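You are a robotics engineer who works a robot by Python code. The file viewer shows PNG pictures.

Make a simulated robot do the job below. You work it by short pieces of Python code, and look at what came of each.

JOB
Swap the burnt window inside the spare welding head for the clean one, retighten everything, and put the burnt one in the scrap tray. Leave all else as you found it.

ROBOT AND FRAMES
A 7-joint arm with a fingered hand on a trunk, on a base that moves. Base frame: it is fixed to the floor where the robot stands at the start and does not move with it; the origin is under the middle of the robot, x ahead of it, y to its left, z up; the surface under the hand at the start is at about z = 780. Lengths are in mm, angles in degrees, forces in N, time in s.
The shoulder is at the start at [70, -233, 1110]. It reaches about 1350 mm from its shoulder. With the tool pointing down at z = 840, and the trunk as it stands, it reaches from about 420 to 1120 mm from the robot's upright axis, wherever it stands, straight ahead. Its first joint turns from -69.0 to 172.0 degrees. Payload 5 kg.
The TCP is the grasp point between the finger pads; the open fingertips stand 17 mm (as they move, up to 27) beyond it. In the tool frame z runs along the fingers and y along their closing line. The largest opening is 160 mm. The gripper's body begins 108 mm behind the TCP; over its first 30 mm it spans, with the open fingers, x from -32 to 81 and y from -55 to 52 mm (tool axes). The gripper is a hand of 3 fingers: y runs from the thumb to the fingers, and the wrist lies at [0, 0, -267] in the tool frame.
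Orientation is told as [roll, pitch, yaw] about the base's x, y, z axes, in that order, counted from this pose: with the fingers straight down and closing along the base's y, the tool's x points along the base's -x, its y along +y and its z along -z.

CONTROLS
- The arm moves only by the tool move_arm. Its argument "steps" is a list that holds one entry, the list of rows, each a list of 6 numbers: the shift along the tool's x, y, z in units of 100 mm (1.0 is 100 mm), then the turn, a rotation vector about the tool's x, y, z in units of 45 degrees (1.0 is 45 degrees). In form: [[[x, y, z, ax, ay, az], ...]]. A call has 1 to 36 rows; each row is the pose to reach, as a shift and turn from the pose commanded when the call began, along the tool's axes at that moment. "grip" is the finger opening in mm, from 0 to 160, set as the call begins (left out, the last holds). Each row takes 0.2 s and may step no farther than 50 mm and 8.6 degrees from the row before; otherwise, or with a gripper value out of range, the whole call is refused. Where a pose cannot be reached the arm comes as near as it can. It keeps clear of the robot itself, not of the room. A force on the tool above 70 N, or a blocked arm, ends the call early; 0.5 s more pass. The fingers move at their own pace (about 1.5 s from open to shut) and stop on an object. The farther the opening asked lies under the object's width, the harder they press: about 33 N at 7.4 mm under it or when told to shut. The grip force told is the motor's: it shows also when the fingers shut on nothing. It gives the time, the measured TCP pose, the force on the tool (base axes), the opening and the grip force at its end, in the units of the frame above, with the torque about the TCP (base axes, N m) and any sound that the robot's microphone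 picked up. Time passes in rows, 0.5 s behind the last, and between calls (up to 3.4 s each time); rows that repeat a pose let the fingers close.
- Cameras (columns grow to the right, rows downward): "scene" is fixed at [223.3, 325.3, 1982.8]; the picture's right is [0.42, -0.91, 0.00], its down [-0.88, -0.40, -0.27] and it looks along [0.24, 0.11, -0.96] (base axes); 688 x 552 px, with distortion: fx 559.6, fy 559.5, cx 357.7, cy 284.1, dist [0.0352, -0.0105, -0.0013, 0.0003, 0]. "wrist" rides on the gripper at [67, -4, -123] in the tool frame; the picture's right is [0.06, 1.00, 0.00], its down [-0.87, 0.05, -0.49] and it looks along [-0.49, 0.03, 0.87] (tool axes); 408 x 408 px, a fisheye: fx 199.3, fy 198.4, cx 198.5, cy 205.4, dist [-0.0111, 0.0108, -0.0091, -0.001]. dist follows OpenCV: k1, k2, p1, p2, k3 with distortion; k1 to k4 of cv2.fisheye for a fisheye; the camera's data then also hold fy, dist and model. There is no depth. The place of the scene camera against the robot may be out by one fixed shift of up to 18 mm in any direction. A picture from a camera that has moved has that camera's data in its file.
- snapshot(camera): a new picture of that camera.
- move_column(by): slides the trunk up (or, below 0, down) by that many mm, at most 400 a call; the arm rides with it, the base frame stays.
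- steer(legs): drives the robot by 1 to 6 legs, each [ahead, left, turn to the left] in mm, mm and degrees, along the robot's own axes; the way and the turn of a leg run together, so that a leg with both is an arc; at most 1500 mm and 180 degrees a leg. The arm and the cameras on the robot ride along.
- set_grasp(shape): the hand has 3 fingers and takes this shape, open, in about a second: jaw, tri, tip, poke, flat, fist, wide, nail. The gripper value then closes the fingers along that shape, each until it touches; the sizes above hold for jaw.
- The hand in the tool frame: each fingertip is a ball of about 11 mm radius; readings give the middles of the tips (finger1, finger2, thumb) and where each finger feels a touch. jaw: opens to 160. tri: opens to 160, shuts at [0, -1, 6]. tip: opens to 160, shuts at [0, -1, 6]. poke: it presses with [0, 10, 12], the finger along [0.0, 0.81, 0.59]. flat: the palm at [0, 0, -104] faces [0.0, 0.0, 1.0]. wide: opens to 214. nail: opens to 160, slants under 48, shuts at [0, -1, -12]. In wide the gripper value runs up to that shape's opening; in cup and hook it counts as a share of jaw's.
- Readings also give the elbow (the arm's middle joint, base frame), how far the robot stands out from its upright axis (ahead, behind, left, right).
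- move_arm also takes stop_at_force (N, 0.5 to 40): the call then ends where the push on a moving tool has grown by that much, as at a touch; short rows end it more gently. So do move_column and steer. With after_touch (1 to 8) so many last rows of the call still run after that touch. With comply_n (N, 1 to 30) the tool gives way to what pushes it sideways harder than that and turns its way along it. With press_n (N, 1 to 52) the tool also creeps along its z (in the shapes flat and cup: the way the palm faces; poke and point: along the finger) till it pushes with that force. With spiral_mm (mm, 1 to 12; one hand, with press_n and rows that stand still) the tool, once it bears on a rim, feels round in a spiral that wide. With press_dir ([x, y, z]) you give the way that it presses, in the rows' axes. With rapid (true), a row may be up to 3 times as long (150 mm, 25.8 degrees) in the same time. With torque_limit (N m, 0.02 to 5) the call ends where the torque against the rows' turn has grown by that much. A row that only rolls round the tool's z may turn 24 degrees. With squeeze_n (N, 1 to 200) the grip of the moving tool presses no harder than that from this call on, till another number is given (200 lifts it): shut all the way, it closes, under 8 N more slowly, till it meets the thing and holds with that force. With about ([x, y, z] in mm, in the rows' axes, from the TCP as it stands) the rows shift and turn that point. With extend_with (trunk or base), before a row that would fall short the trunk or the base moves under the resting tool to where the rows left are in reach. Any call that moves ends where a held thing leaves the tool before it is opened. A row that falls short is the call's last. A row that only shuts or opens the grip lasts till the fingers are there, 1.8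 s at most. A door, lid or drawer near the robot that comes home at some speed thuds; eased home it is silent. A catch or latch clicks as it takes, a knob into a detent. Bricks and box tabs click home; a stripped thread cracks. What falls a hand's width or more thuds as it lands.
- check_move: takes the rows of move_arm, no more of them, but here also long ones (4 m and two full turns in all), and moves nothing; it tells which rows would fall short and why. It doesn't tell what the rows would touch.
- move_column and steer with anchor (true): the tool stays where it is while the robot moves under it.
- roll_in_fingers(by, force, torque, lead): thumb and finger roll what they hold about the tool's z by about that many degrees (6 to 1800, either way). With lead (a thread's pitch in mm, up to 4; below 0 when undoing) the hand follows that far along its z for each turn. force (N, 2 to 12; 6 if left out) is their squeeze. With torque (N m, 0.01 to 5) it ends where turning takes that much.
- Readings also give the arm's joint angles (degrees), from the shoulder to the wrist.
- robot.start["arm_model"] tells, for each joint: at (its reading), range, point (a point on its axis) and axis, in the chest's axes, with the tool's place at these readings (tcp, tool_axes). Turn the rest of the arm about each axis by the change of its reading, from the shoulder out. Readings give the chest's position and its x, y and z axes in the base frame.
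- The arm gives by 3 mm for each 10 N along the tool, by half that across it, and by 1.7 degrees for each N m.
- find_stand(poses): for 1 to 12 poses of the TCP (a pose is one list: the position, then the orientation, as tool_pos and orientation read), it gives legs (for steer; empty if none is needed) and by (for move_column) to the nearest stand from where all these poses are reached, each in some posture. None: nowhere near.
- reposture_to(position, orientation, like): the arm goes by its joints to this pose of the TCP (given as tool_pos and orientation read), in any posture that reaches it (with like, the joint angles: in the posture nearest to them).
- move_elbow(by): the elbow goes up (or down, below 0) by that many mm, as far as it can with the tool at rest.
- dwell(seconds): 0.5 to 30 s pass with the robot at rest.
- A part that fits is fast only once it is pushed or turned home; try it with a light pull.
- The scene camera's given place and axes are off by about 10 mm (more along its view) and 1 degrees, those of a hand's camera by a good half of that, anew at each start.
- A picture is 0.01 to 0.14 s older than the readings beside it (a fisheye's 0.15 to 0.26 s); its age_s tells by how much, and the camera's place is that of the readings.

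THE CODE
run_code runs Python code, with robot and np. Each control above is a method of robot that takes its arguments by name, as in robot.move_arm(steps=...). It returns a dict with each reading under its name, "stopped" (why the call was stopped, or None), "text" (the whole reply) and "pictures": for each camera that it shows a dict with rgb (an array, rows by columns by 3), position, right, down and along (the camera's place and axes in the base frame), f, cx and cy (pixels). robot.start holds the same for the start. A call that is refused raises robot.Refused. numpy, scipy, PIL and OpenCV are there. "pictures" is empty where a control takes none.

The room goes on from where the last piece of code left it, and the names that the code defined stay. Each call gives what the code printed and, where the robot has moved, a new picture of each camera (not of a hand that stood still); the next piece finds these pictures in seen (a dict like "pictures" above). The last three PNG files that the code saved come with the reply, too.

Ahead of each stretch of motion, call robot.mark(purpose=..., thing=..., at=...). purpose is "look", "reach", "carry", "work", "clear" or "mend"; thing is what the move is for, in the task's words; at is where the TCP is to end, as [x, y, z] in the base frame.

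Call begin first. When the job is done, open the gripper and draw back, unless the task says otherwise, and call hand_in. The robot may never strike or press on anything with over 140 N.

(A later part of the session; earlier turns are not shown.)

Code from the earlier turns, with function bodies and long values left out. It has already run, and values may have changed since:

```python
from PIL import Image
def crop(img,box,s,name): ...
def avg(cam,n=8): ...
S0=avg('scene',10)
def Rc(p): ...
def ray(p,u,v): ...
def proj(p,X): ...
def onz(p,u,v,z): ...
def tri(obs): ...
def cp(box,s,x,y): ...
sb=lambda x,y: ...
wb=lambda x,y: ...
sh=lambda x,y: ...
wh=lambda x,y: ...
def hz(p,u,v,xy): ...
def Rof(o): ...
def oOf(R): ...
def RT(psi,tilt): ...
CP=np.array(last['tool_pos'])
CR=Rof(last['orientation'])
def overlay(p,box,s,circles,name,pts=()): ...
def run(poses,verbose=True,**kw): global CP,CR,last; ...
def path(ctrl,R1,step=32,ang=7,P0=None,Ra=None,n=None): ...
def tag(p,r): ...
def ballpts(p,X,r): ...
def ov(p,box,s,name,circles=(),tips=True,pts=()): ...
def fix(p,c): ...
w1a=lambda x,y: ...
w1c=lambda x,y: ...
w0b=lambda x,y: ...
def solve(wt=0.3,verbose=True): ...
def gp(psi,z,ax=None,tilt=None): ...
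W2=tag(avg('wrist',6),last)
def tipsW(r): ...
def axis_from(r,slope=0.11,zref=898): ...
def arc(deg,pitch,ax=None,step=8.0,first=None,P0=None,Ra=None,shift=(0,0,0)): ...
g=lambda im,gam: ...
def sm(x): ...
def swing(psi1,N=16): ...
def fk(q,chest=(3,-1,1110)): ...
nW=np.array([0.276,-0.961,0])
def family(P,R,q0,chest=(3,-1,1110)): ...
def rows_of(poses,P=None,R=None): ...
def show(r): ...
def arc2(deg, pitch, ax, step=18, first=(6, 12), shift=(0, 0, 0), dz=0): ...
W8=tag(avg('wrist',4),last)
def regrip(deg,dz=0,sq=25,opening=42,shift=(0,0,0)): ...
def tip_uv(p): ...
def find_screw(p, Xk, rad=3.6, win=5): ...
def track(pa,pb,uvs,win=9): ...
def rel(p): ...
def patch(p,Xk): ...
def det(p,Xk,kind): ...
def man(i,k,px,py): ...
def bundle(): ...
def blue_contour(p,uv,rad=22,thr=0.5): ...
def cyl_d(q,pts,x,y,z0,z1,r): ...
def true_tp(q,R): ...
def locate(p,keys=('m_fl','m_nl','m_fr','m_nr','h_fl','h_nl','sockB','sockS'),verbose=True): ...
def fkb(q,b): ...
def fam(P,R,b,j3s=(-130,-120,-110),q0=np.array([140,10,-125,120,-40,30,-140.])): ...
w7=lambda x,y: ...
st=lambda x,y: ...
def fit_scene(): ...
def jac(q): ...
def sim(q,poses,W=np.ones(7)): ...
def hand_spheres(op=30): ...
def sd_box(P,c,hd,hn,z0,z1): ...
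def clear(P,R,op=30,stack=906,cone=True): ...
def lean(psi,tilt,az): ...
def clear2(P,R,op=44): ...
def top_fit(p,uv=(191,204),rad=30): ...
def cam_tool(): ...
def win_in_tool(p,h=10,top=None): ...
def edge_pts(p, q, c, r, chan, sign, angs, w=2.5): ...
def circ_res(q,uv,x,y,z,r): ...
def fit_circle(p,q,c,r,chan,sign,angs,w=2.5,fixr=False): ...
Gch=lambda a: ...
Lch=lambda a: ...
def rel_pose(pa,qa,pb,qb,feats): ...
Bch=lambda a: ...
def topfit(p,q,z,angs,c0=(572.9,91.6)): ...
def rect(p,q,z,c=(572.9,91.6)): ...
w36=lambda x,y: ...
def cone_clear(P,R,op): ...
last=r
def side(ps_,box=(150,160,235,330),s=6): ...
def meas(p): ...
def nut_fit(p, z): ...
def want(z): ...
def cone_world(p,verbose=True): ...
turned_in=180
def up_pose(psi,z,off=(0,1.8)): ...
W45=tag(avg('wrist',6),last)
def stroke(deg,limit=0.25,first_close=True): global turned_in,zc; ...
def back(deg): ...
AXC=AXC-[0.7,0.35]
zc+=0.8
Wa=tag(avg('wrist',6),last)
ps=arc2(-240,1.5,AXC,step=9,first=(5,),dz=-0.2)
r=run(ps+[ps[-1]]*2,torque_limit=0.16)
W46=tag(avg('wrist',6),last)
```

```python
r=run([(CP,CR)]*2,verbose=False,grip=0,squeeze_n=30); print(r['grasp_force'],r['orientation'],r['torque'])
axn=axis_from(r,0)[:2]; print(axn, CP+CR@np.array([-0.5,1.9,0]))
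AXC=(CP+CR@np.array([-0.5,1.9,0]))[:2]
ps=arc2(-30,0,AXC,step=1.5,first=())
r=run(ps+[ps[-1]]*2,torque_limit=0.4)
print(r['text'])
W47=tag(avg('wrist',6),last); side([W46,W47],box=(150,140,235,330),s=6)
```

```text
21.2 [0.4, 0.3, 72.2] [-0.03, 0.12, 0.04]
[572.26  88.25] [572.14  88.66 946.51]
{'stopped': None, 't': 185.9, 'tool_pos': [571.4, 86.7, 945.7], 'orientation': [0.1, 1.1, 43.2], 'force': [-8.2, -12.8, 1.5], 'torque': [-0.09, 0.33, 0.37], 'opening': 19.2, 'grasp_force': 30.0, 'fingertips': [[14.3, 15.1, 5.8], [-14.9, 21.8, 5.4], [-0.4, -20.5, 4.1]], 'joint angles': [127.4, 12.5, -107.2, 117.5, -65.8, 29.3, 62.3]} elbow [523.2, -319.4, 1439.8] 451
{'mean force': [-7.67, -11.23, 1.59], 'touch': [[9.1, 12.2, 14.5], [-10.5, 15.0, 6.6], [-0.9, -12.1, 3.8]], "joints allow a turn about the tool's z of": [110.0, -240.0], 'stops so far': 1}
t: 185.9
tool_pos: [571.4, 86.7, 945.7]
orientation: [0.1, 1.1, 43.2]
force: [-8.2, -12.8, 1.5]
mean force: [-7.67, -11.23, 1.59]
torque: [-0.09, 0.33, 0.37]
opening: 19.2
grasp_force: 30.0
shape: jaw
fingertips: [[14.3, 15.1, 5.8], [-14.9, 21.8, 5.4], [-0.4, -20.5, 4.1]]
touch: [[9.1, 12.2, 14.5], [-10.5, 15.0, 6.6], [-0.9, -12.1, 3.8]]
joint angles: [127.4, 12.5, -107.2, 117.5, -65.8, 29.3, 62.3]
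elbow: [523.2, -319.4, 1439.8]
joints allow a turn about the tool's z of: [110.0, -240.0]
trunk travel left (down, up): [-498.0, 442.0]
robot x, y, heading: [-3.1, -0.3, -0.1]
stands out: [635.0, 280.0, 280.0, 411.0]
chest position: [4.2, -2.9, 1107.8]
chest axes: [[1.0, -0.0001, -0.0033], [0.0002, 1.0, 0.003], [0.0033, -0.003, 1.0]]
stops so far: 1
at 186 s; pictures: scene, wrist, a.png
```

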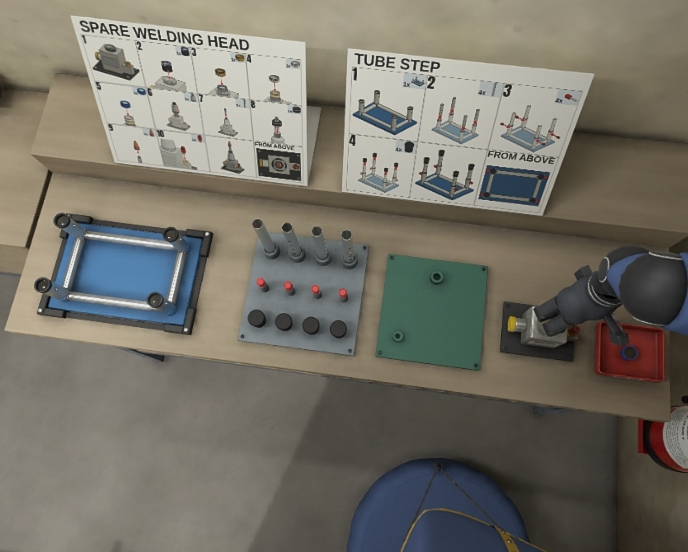

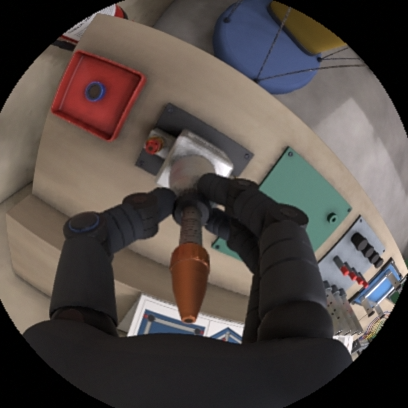

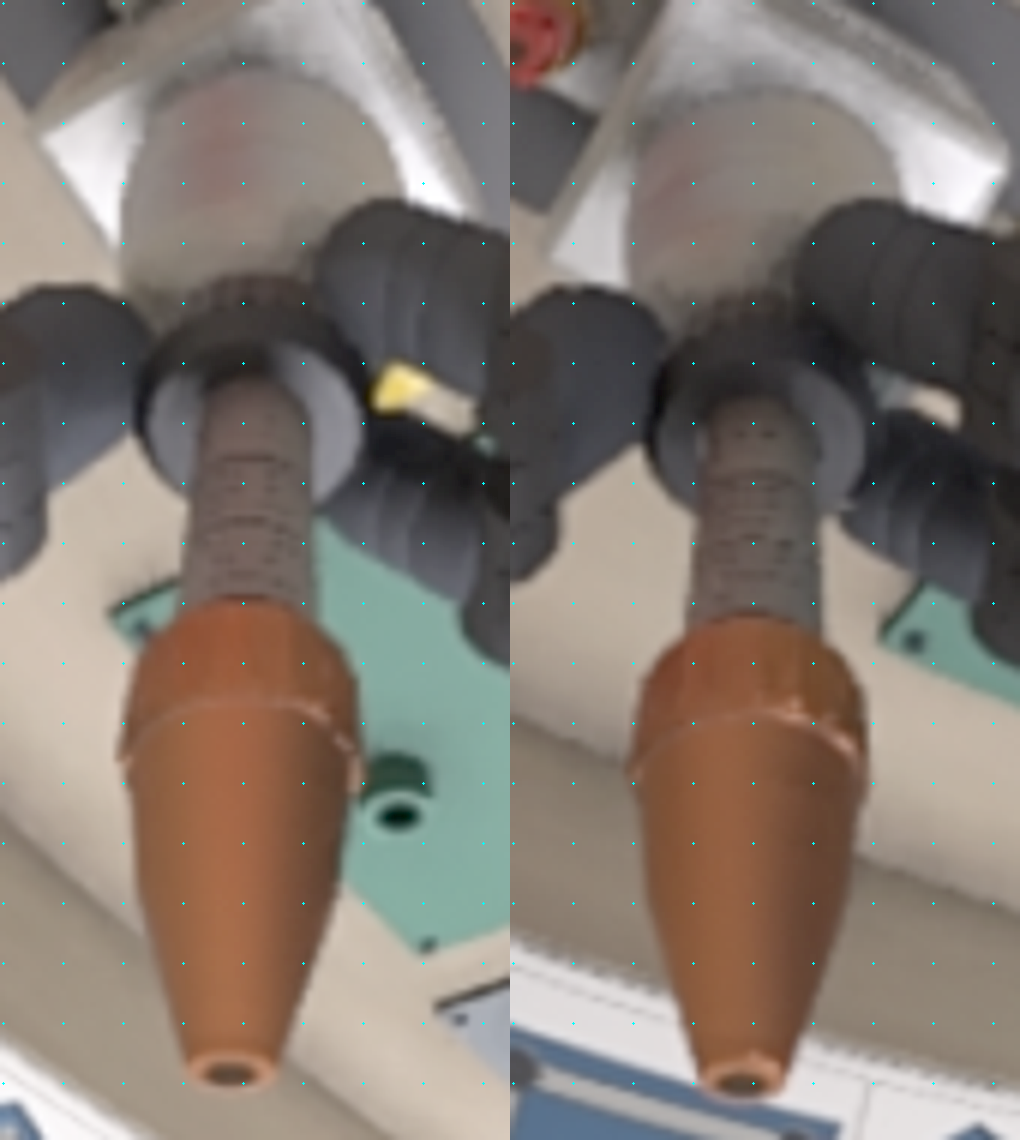

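```python
AXT=np.array([572.3,89.8])
def swing2(psi1,N=9):
    return [gp(43+(psi1-43)*(0.6*s+0.4*sm(s)),941-41*sm((s-0.45)/0.55),ax=AXT,tilt=30*sm(s/0.75)) for s in np.arange(1,N+1)/N]
for psi1 in (0,-10):
    ps=swing2(psi1,11); o=sim(last['joint angles'],ps+[gp(psi1-a,900,ax=AXT,tilt=30) for a in (10,20,30)])
    print(psi1,[round(fk(q)[2]@nW) for q in o],o[10],o[-1])
for p,R in ps: print(R.T@(np.array([*AXT,1037])-p))
print(robot.check_move(steps=[rows_of(ps+[gp(-40,900,ax=AXT,tilt=30)])])['text'])
```

```text
0 [460, 471, 481, 486, 482, 467, 443, 419, 400, 385, 374, 342, 316, 295] [ 128.5     4.49 -108.46  133.31  -71.13   -5.74  126.5 ] [ 129.34   -3.73 -109.06  124.84  -78.19    8.03  152.12]
-10 [460, 470, 479, 481, 472, 450, 420, 390, 370, 354, 343, 316, 295, 279] [ 129.07    1.25 -108.52  130.89  -73.86   -1.49  136.21] [ 128.85   -5.46 -109.37  121.4   -80.32   12.83  158.75]
[ -2.04  -0.   -90.48]
[ -7.42  -0.   -90.21]
[-15.04  -0.   -89.31]
[-23.74   0.   -87.52]
[-32.37   0.   -84.89]
[-41.21  -0.   -84.82]
[-50.44   0.   -88.79]
[-58.23  -0.   -95.69]
[ -63.26    0.   -104.07]
[ -67.      0.   -110.56]
[ -68.5    -0.   -113.15]
every row is in reach
fingertips at the last pose, as now bent (base frame): [[572.0, 111.0, 892.0], [596.0, 99.0, 907.0], [558.0, 75.0, 901.0]]
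at 186 s; pictures: scene, wrist
```

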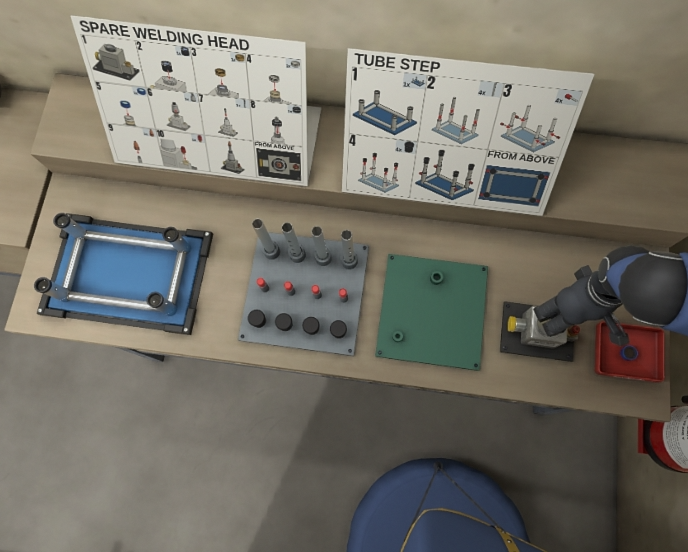

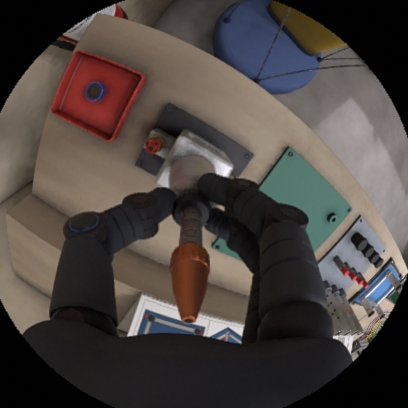

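```python
def swing3(psi1=-15,N=12):
    out=[]
    for s in np.arange(1,N+1)/N:
        R=lean(43+(psi1-43)*(0.5*s+0.5*sm(s)),30*min(1,0.5*s/0.75+0.5*sm(s/0.75)),180+psi1-15*(1-sm(s/0.8)))
        z=941-41*sm((s-0.5)/0.5); out.append((np.array([*AXT,z])-5.5*R[:,2],R))
    return out
ps=swing3(-15,13); o=sim(last['joint angles'],ps+[gp(-15-a,900,ax=AXT,tilt=30) for a in (10,20)])
el=[round(fk(q)[2]@nW) for q in o]; print(el,o[12],o[-1])
tipc=[R.T@(np.array([*AXT,1037])-p) for p,R in ps]; print(np.array(tipc).round().tolist())
ok=max(el)<462 and all(t[2]>-97 or t[0]<-48 for t in tipc)
print(ok)
if ok:
    robot.mark(purpose='reach',thing='cone of the spare welding head',at=ps[-1][0].tolist())
    run([(CP,CR)],verbose=False,grip=66)
    r=run(ps)
    W48=tag(avg('wrist',6),last)
    Image.fromarray(np.hstack([np.array(Image.fromarray(p['rgb']).crop((110,100,280,340)).resize((765,1080),Image.BICUBIC)) for p in (W2,W48)])).save('a.png')
```

```text
[447, 436, 423, 409, 395, 381, 367, 354, 341, 333, 331, 329, 329, 305, 286] [ 129.28   -0.19 -108.62  129.51  -75.02    0.82  140.59] [ 129.1    -4.64 -109.18  123.14  -79.3    10.43  155.52]
[[-1.0, -3.0, -90.0], [-3.0, -7.0, -90.0], [-7.0, -11.0, -90.0], [-12.0, -15.0, -89.0], [-18.0, -18.0, -87.0], [-25.0, -19.0, -85.0], [-33.0, -19.0, -84.0], [-41.0, -17.0, -86.0], [-50.0, -15.0, -91.0], [-58.0, -11.0, -97.0], [-63.0, -7.0, -105.0], [-67.0, -3.0, -111.0], [-68.0, -0.0, -113.0]]
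True
{'stopped': None, 't': 191.1, 'tool_pos': [570.2, 89.9, 903.6], 'orientation': [-0.5, -30.2, -14.5], 'force': [0.4, 0.6, -0.4], 'torque': [0.02, -0.04, -0.03], 'opening': 65.2, 'grasp_force': 0.0, 'fingertips': [[15.5, 42.8, 6.2], [-15.0, 43.1, 6.3], [-0.1, -44.4, 5.4]], 'joint angles': [135.1, -2.6, -112.6, 130.1, -68.3, 2.6, 141.5]} elbow [476.5, -173.4, 1491.2] 298
{"joints allow a turn about the tool's z of": [30.0, -310.0], 'stops so far': 1}
at 191 s; pictures: scene, wrist, a.png
```

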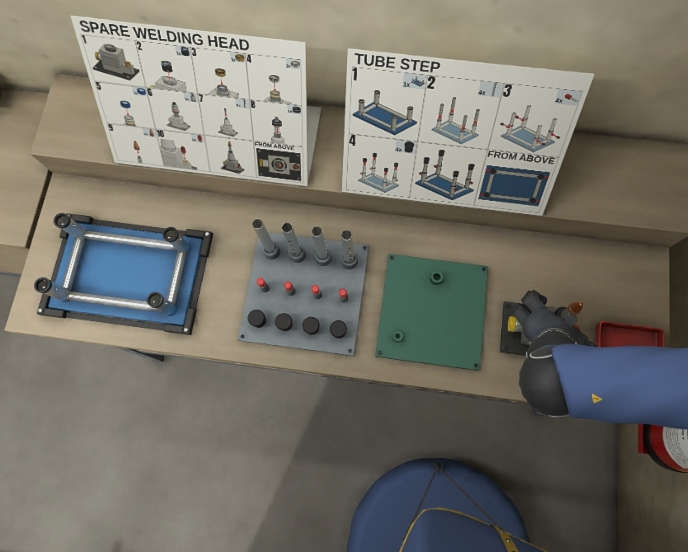

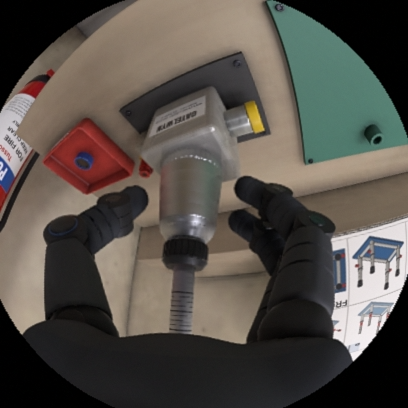

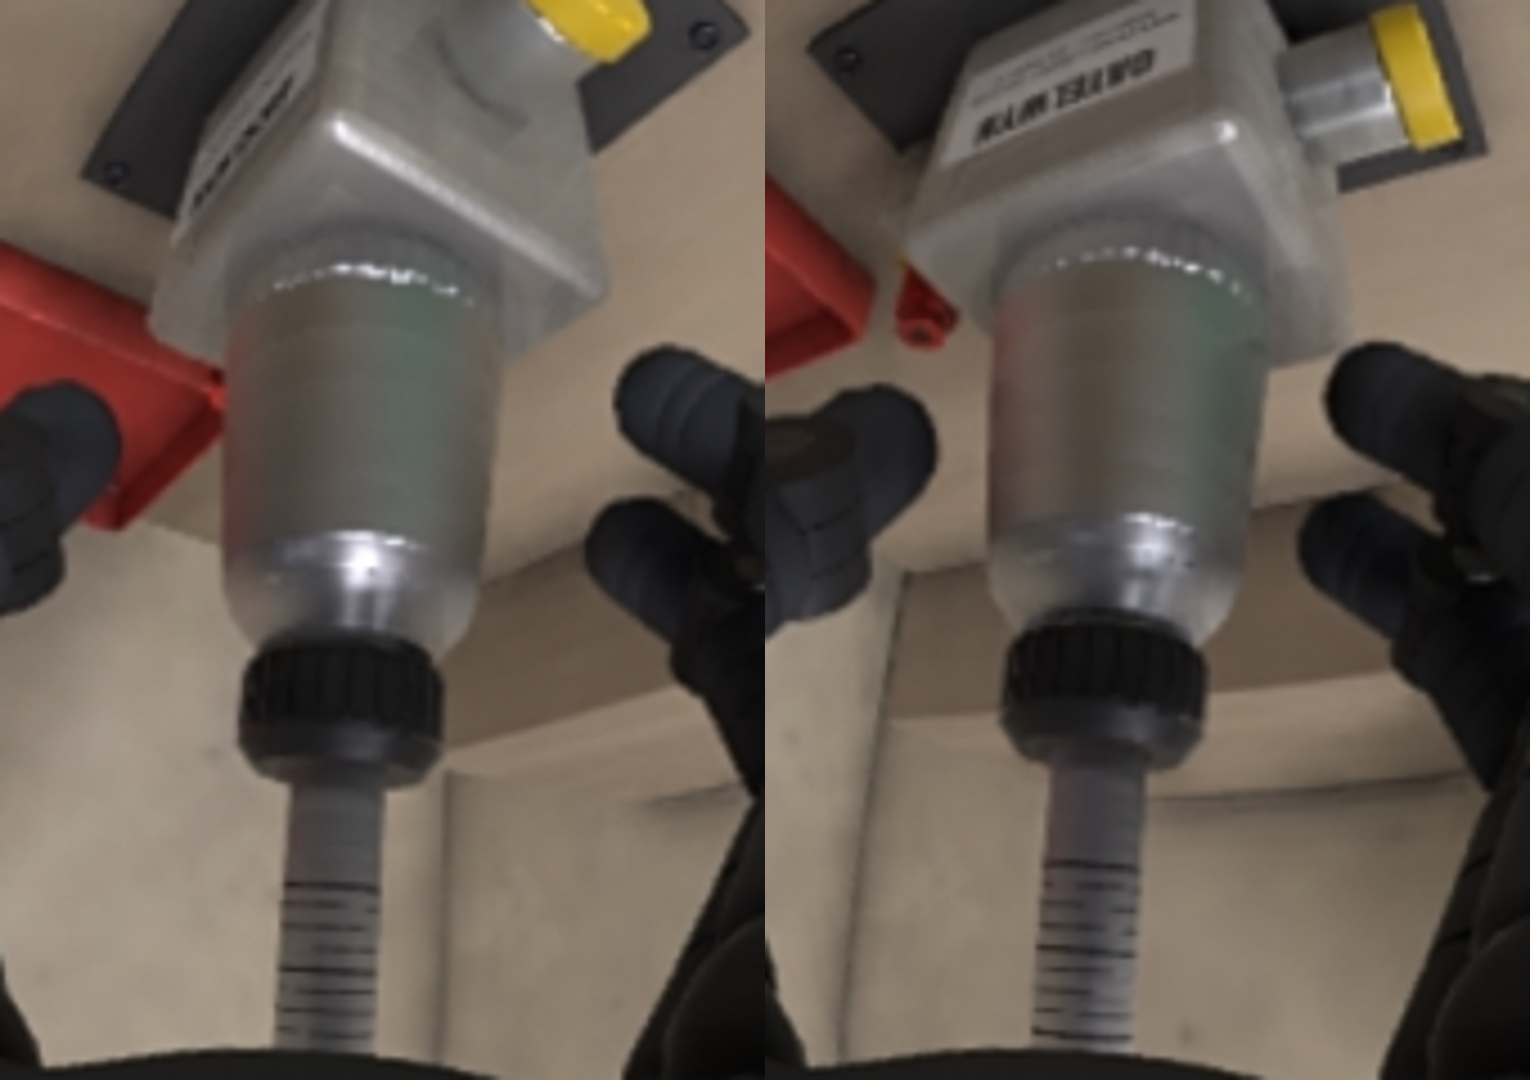

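```python
r=run([(CP,CR)]*3,verbose=False,grip=0,squeeze_n=33); print(r['grasp_force'],r['torque'],r['mean force'])
a=axis_from(r); AXC=a[:2]-np.array(r['tool_pos'][:2])+CP[:2]; print(a,AXC)
W49=tag(avg('wrist',6),last); y0=r['orientation'][2]
robot.mark(purpose='work',thing='cone of the spare welding head (tighten)',at=CP.tolist())
ps=arc2(-20,0,AXC,step=1.0,first=())
r=run(ps+[ps[-1]]*2,torque_limit=0.6); print('turned',r['orientation'][2]-y0); print(r['text'])
W50=tag(avg('wrist',6),last)
Image.fromarray(np.hstack([np.array(Image.fromarray(p['rgb']).crop((135,140,245,340)).resize((660,1200),Image.BICUBIC)) for p in (W49,W50)])).save('a.png')
```

```text
32.9 [0.04, 0.11, -0.01] [-0.14, -0.73, -0.05]
[573.32  89.4   30.79] [572.36  89.61]
{'stopped': 'stopped in row 8: the torque grew by the amount asked; the commanded pose is now the measured one', 't': 196.0, 'tool_pos': [570.7, 90.7, 903.9], 'orientation': [-0.3, -29.8, -19.5], 'force': [2.5, -2.2, 0.0], 'torque': [0.03, 0.09, 0.26], 'opening': 38.3, 'grasp_force': 33.0, 'fingertips': [[15.5, 28.5, 6.1], [-14.9, 26.4, 6.3], [0.3, -30.7, 4.4]], 'joint angles': [135.1, -3.5, -112.7, 128.6, -69.1, 5.2, 145.3]} elbow [471.2, -162.0, 1493.5] 286
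{'touch': [[13.1, 21.9, 6.8], [-11.2, 19.3, 5.0], [-1.1, -21.7, 4.3]], "joints allow a turn about the tool's z of": [20.0, -320.0], 'stops so far': 1, 'stopped in row 8': 'the torque grew by the amount asked; the commanded pose is now the measured one'}
turned -4.9
t: 196.0
tool_pos: [570.7, 90.7, 903.9]
orientation: [-0.3, -29.8, -19.5]
force: [2.5, -2.2, 0.0]
torque: [0.03, 0.09, 0.26]
opening: 38.3
grasp_force: 33.0
shape: jaw
fingertips: [[15.5, 28.5, 6.1], [-14.9, 26.4, 6.3], [0.3, -30.7, 4.4]]
touch: [[13.1, 21.9, 6.8], [-11.2, 19.3, 5.0], [-1.1, -21.7, 4.3]]
joint angles: [135.1, -3.5, -112.7, 128.6, -69.1, 5.2, 145.3]
elbow: [471.2, -162.0, 1493.5]
joints allow a turn about the tool's z of: [20.0, -320.0]
trunk travel left (down, up): [-498.0, 442.0]
robot x, y, heading: [-3.1, -0.2, -0.1]
stands out: [612.0, 280.0, 280.0, 308.0]
chest position: [4.5, -1.8, 1107.9]
chest axes: [[1.0, 0.0003, -0.0037], [-0.0003, 1.0, 0.0014], [0.0037, -0.0014, 1.0]]
stops so far: 1
stopped in row 8: the torque grew by the amount asked; the commanded pose is now the measured one
at 196 s; pictures: scene, wrist, a.png
```

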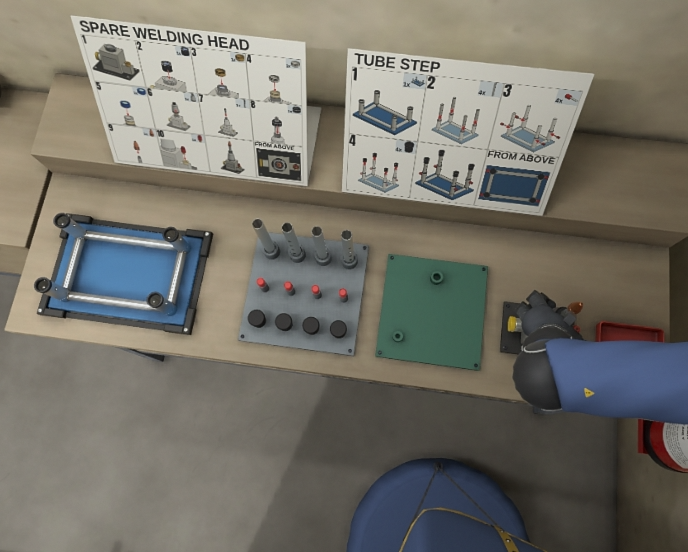

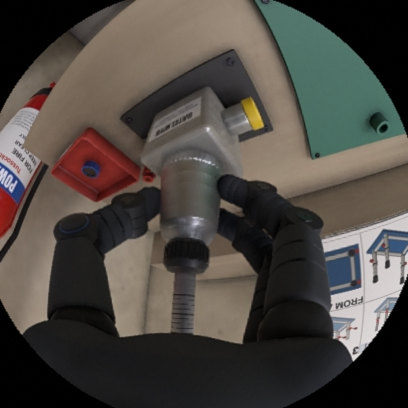

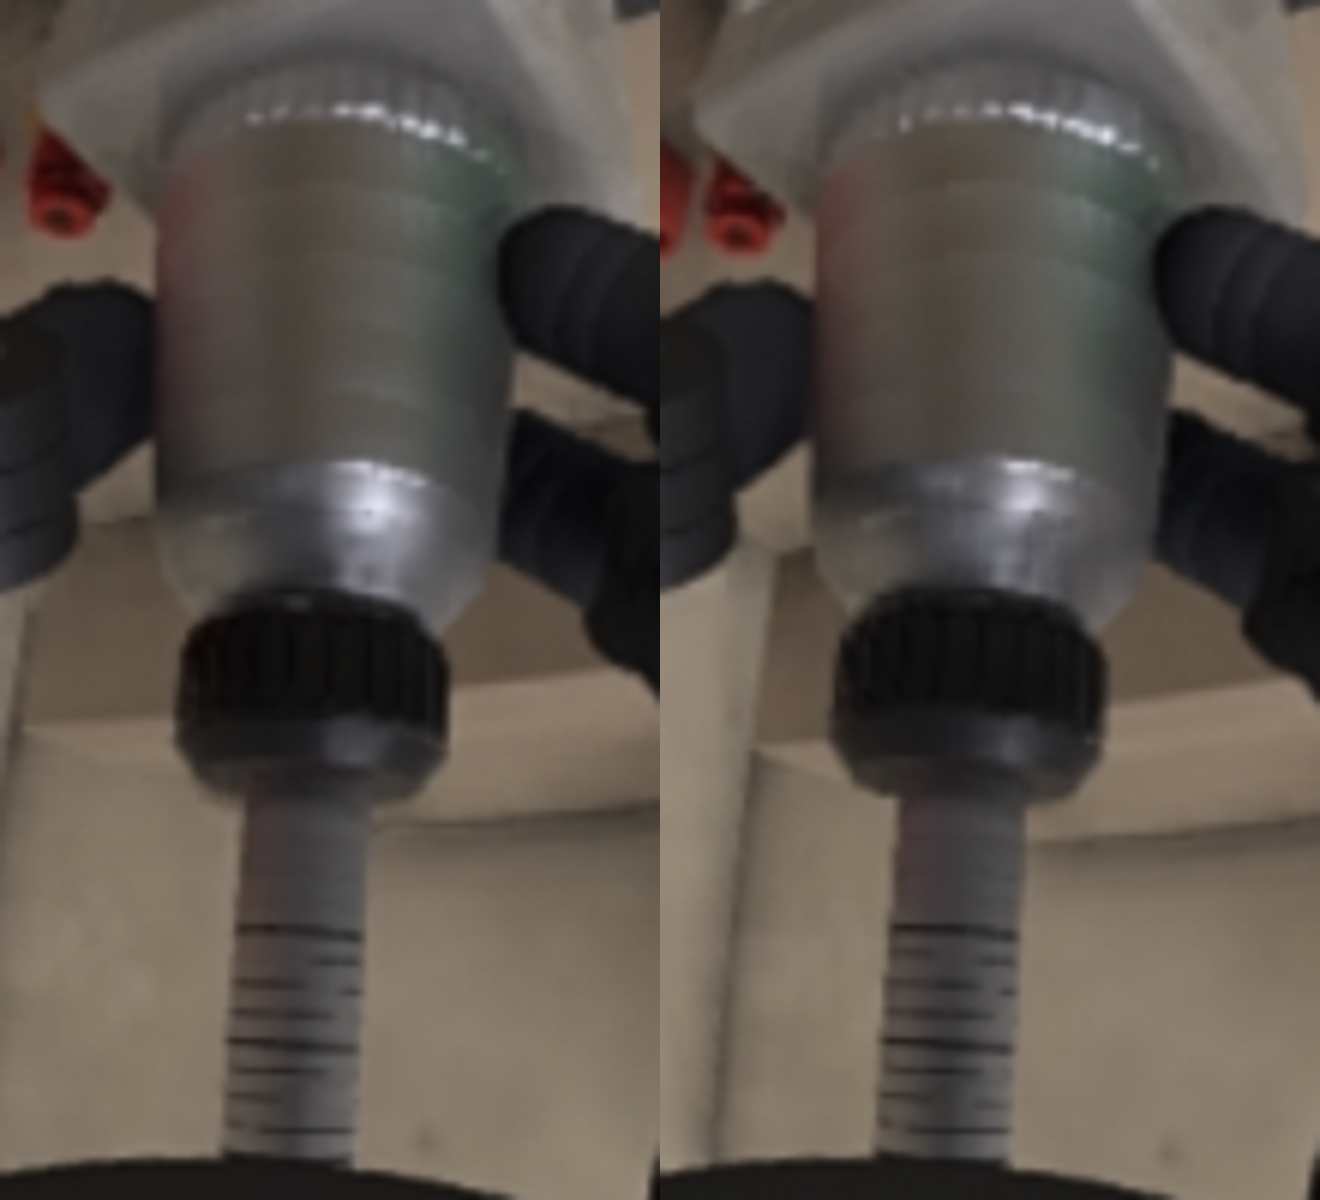

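```python
a=axis_from(last); AXC=np.array([572.9,89.6])-np.array([570.4,90.3])+CP[:2]; print(a,AXC); y0=last['orientation'][2]
ps=arc2(-16,0,AXC,step=1.0,first=())
r=run(ps+[ps[-1]]*2,torque_limit=0.68); print('turned',r['orientation'][2]-y0); print(r['text'])
W51=tag(avg('wrist',6),last)
Image.fromarray(np.hstack([np.array(Image.fromarray((255*(p['rgb']/255.)**0.6).astype(np.uint8)).crop((155,225,215,340)).resize((480,920),Image.BICUBIC)) for p in (W49,W50,W51)])).save('a.png')
```

```text
[573.07  89.59  30.71] [573.2  90. ]
{'stopped': 'stopped in row 7: the torque grew by the amount asked; the commanded pose is now the measured one', 't': 199.2, 'tool_pos': [568.6, 91.3, 903.9], 'orientation': [-0.5, -29.9, -23.6], 'force': [-2.2, -0.9, -1.1], 'torque': [-0.01, 0.13, 0.5], 'opening': 38.4, 'grasp_force': 32.5, 'fingertips': [[14.6, 27.5, 4.6], [-14.9, 26.4, 6.3], [0.3, -30.7, 4.4]], 'joint angles': [134.9, -4.6, -112.5, 127.2, -70.5, 7.5, 148.6]} elbow [476.0, -152.4, 1488.3] 278
{'touch': [[12.1, 22.2, 8.2], [-11.2, 19.7, 4.7], [1.0, -22.0, 4.3]], "joints allow a turn about the tool's z of": [20.0, -320.0], 'stops so far': 1, 'stopped in row 7': 'the torque grew by the amount asked; the commanded pose is now the measured one'}
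turned -4.100000000000001
t: 199.2
tool_pos: [568.6, 91.3, 903.9]
orientation: [-0.5, -29.9, -23.6]
force: [-2.2, -0.9, -1.1]
torque: [-0.01, 0.13, 0.5]
opening: 38.4
grasp_force: 32.5
shape: jaw
fingertips: [[14.6, 27.5, 4.6], [-14.9, 26.4, 6.3], [0.3, -30.7, 4.4]]
touch: [[12.1, 22.2, 8.2], [-11.2, 19.7, 4.7], [1.0, -22.0, 4.3]]
joint angles: [134.9, -4.6, -112.5, 127.2, -70.5, 7.5, 148.6]
elbow: [476.0, -152.4, 1488.3]
joints allow a turn about the tool's z of: [20.0, -320.0]
trunk travel left (down, up): [-498.0, 442.0]
robot x, y, heading: [-3.1, -0.2, -0.1]
stands out: [614.0, 280.0, 280.0, 309.0]
chest position: [4.2, -1.7, 1107.9]
chest axes: [[1.0, 0.0, -0.0034], [0.0, 1.0, 0.0012], [0.0034, -0.0012, 1.0]]
stops so far: 1
stopped in row 7: the torque grew by the amount asked; the commanded pose is now the measured one
at 199 s; pictures: scene, wrist, a.png
```

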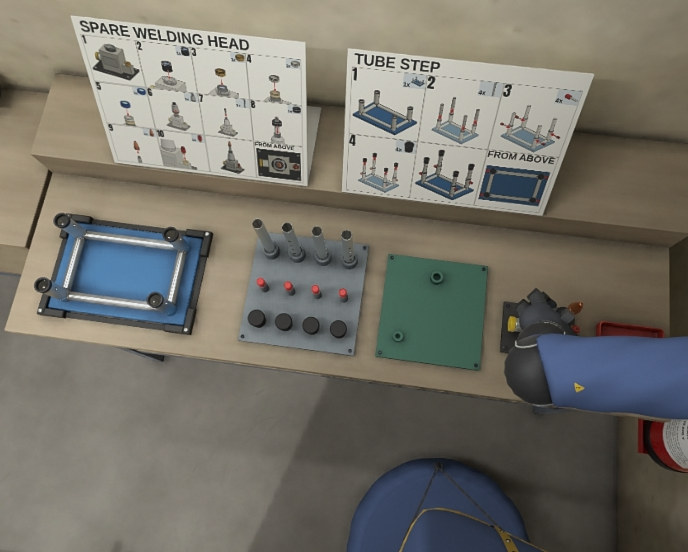

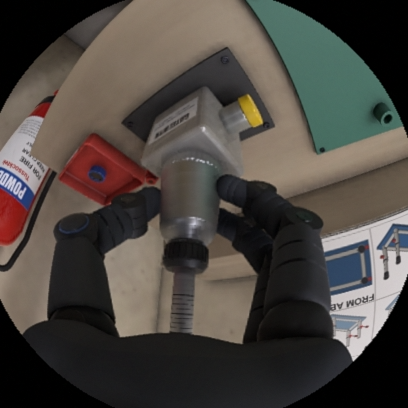

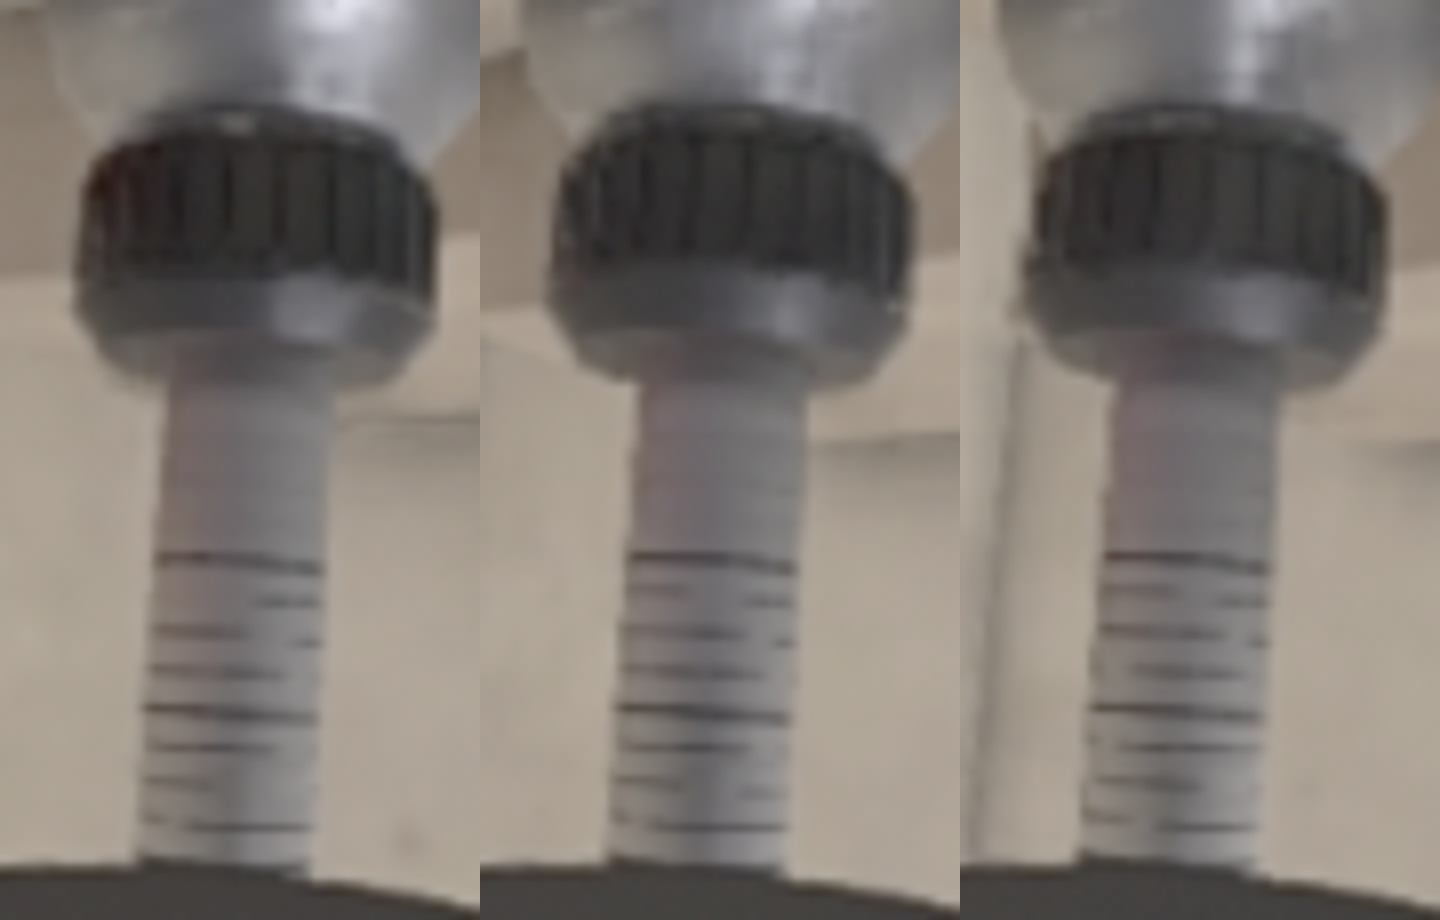

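```python
E=CP-150*CR[:,2]+np.array([-45,25,20])
ps=path([CP-70*CR[:,2],E],CR,step=28)
o=sim(last['joint angles'],ps); print([round(fk(q)[2]@nW) for q in o],o[-1]); print(robot.check_move(steps=[rows_of(ps)])['text'])
robot.mark(purpose='clear',thing='spare welding head',at=E.tolist())
run([(CP,CR)],verbose=False,grip=90)
r=run(ps)
W52=tag(avg('wrist',6),last); S52=avg('scene',6)
crop(W52['rgb'],(60,20,340,300),4,'a.png')
Image.fromarray(np.vstack([S0['rgb'],S52['rgb']])).resize((1032,1656),Image.LANCZOS).save('b.png')
q52=locate(W52); ov(q52,(140,60,260,280),5,'c.png',[(573,91.5,1037.5,2.5),(573,91.5,864,25)],tips=False)
```

```text
[279, 278, 276, 273, 269, 264, 258, 253, 248, 244] [147.94  -4.79 -95.84 126.46 -74.32  27.18 151.  ]
every row is in reach
fingertips at the last pose, as now bent (base frame): [[459.0, 180.0, 1041.0], [482.0, 167.0, 1055.0], [446.0, 121.0, 1050.0]]
{'stopped': None, 't': 203.1, 'tool_pos': [456.3, 151.3, 1054.1], 'orientation': [-0.3, -30.2, -24.8], 'force': [-0.5, -1.1, 0.4], 'torque': [-0.01, 0.02, 0.01], 'opening': 89.8, 'grasp_force': 0.0, 'fingertips': [[15.1, 54.8, 7.4], [-15.0, 55.1, 5.9], [0.5, -56.3, 4.9]], 'joint angles': [151.5, -5.7, -97.6, 125.9, -70.9, 29.0, 152.3]} elbow [337.7, -142.2, 1589.7] 230
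{"joints allow a turn about the tool's z of": [20.0, -320.0], 'stops so far': 1}
locate ['m_fl', 'm_fr', 'm_nr', 'h_fl', 'h_nl', 'sockB', 'sockS'] [0.14, 0.26, 0.3, 0.09, 0.21, 0.46, 0.35] [0.25, 0.41, -0.23, -0.1, 0.1, 0.07]
at 203 s; pictures: scene, wrist, a.png, b.png, c.png
```

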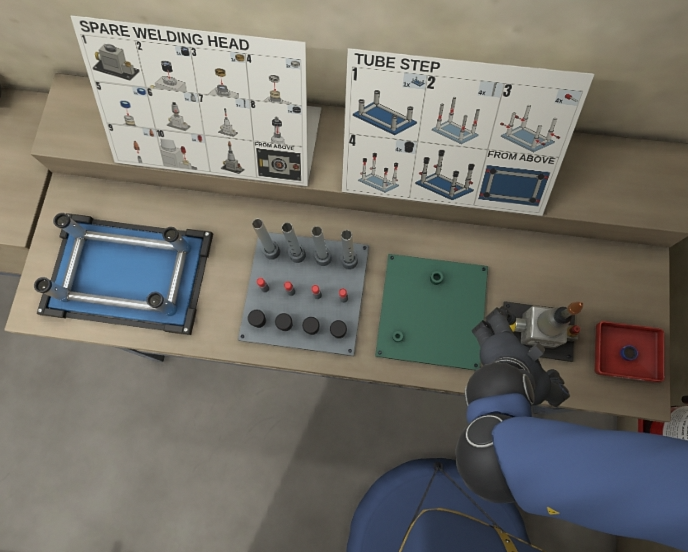

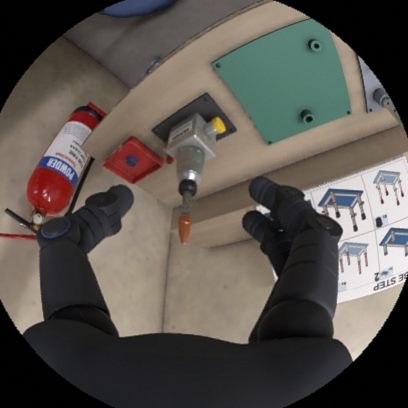

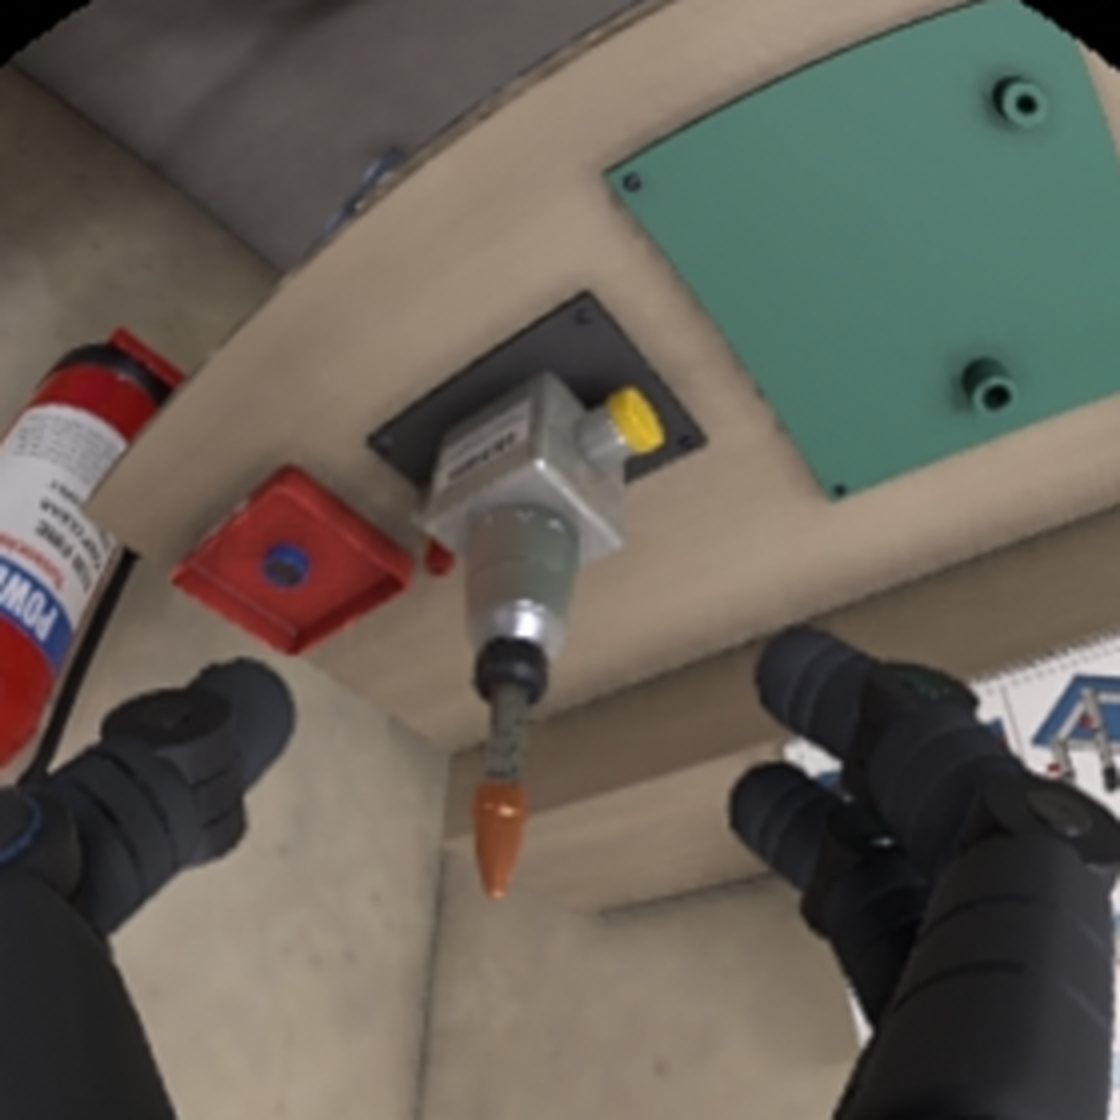

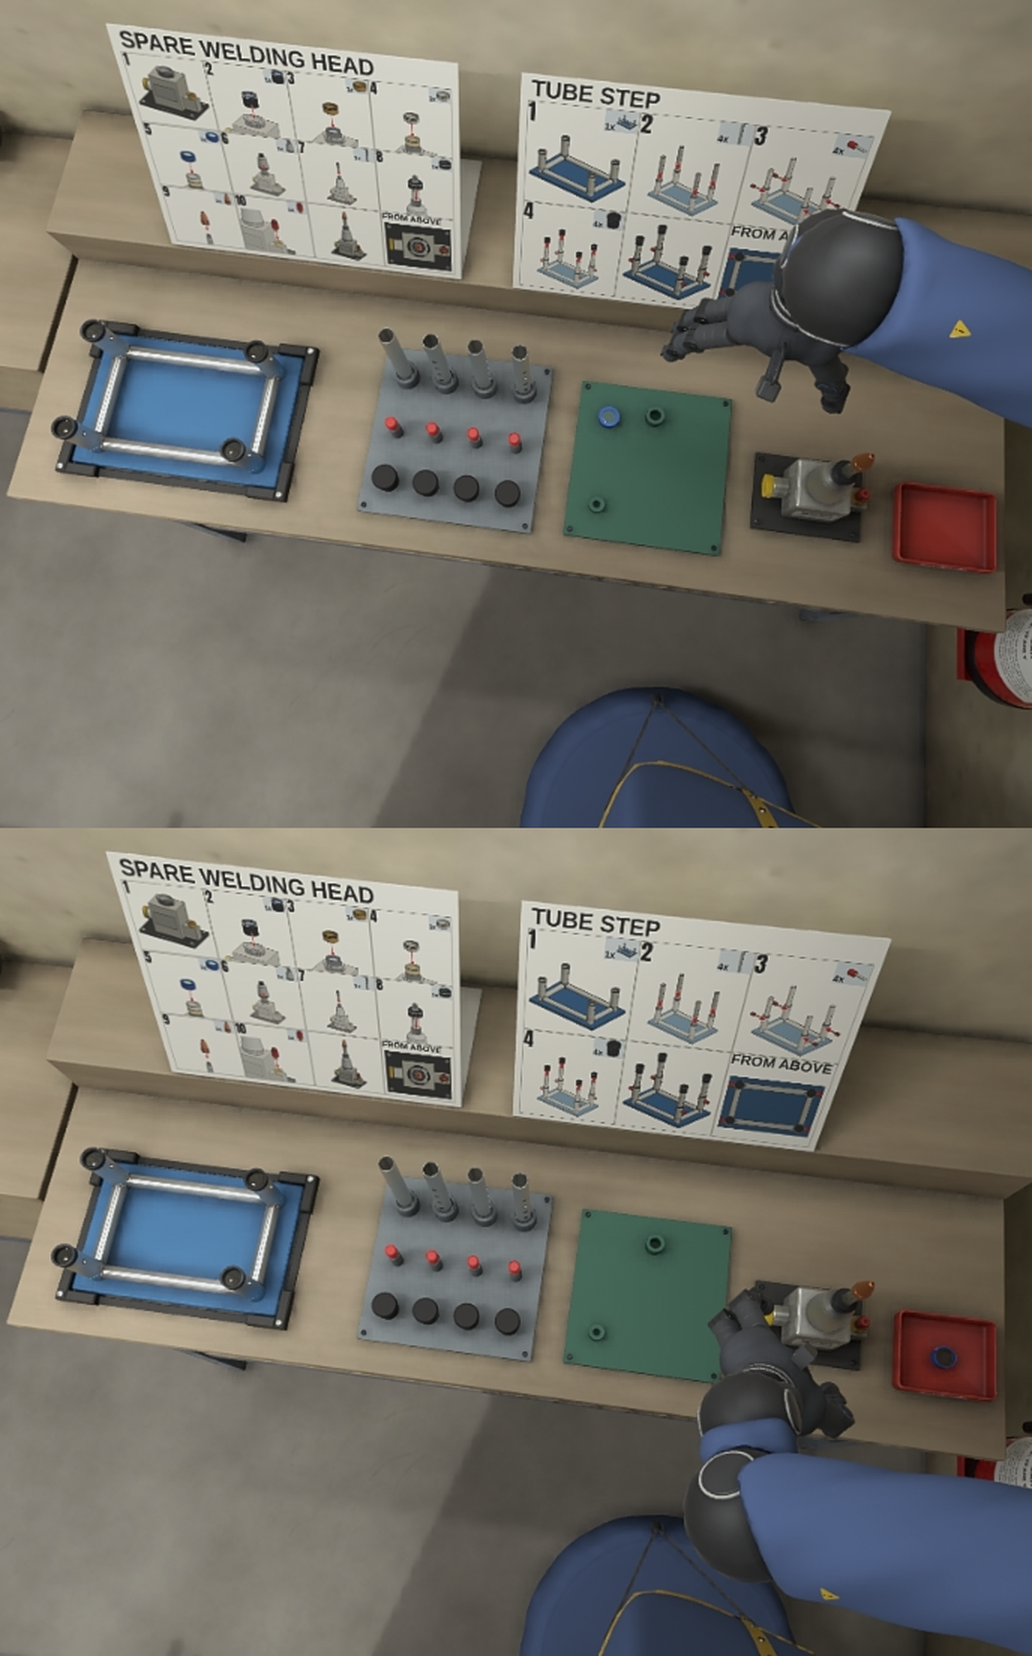

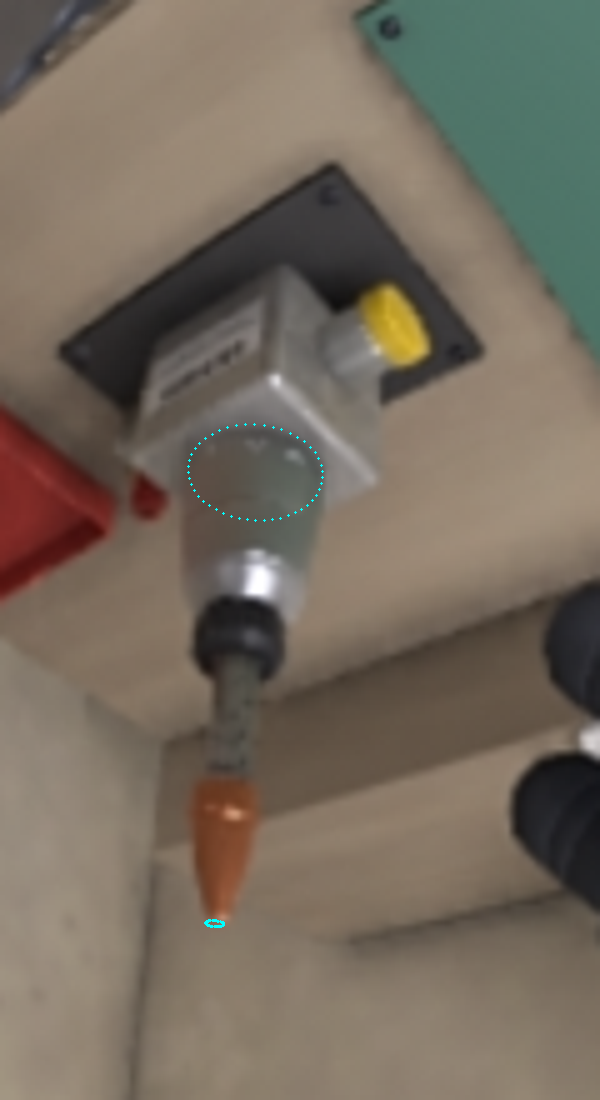

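Request:
hand_in()

```text
Handed in.
```

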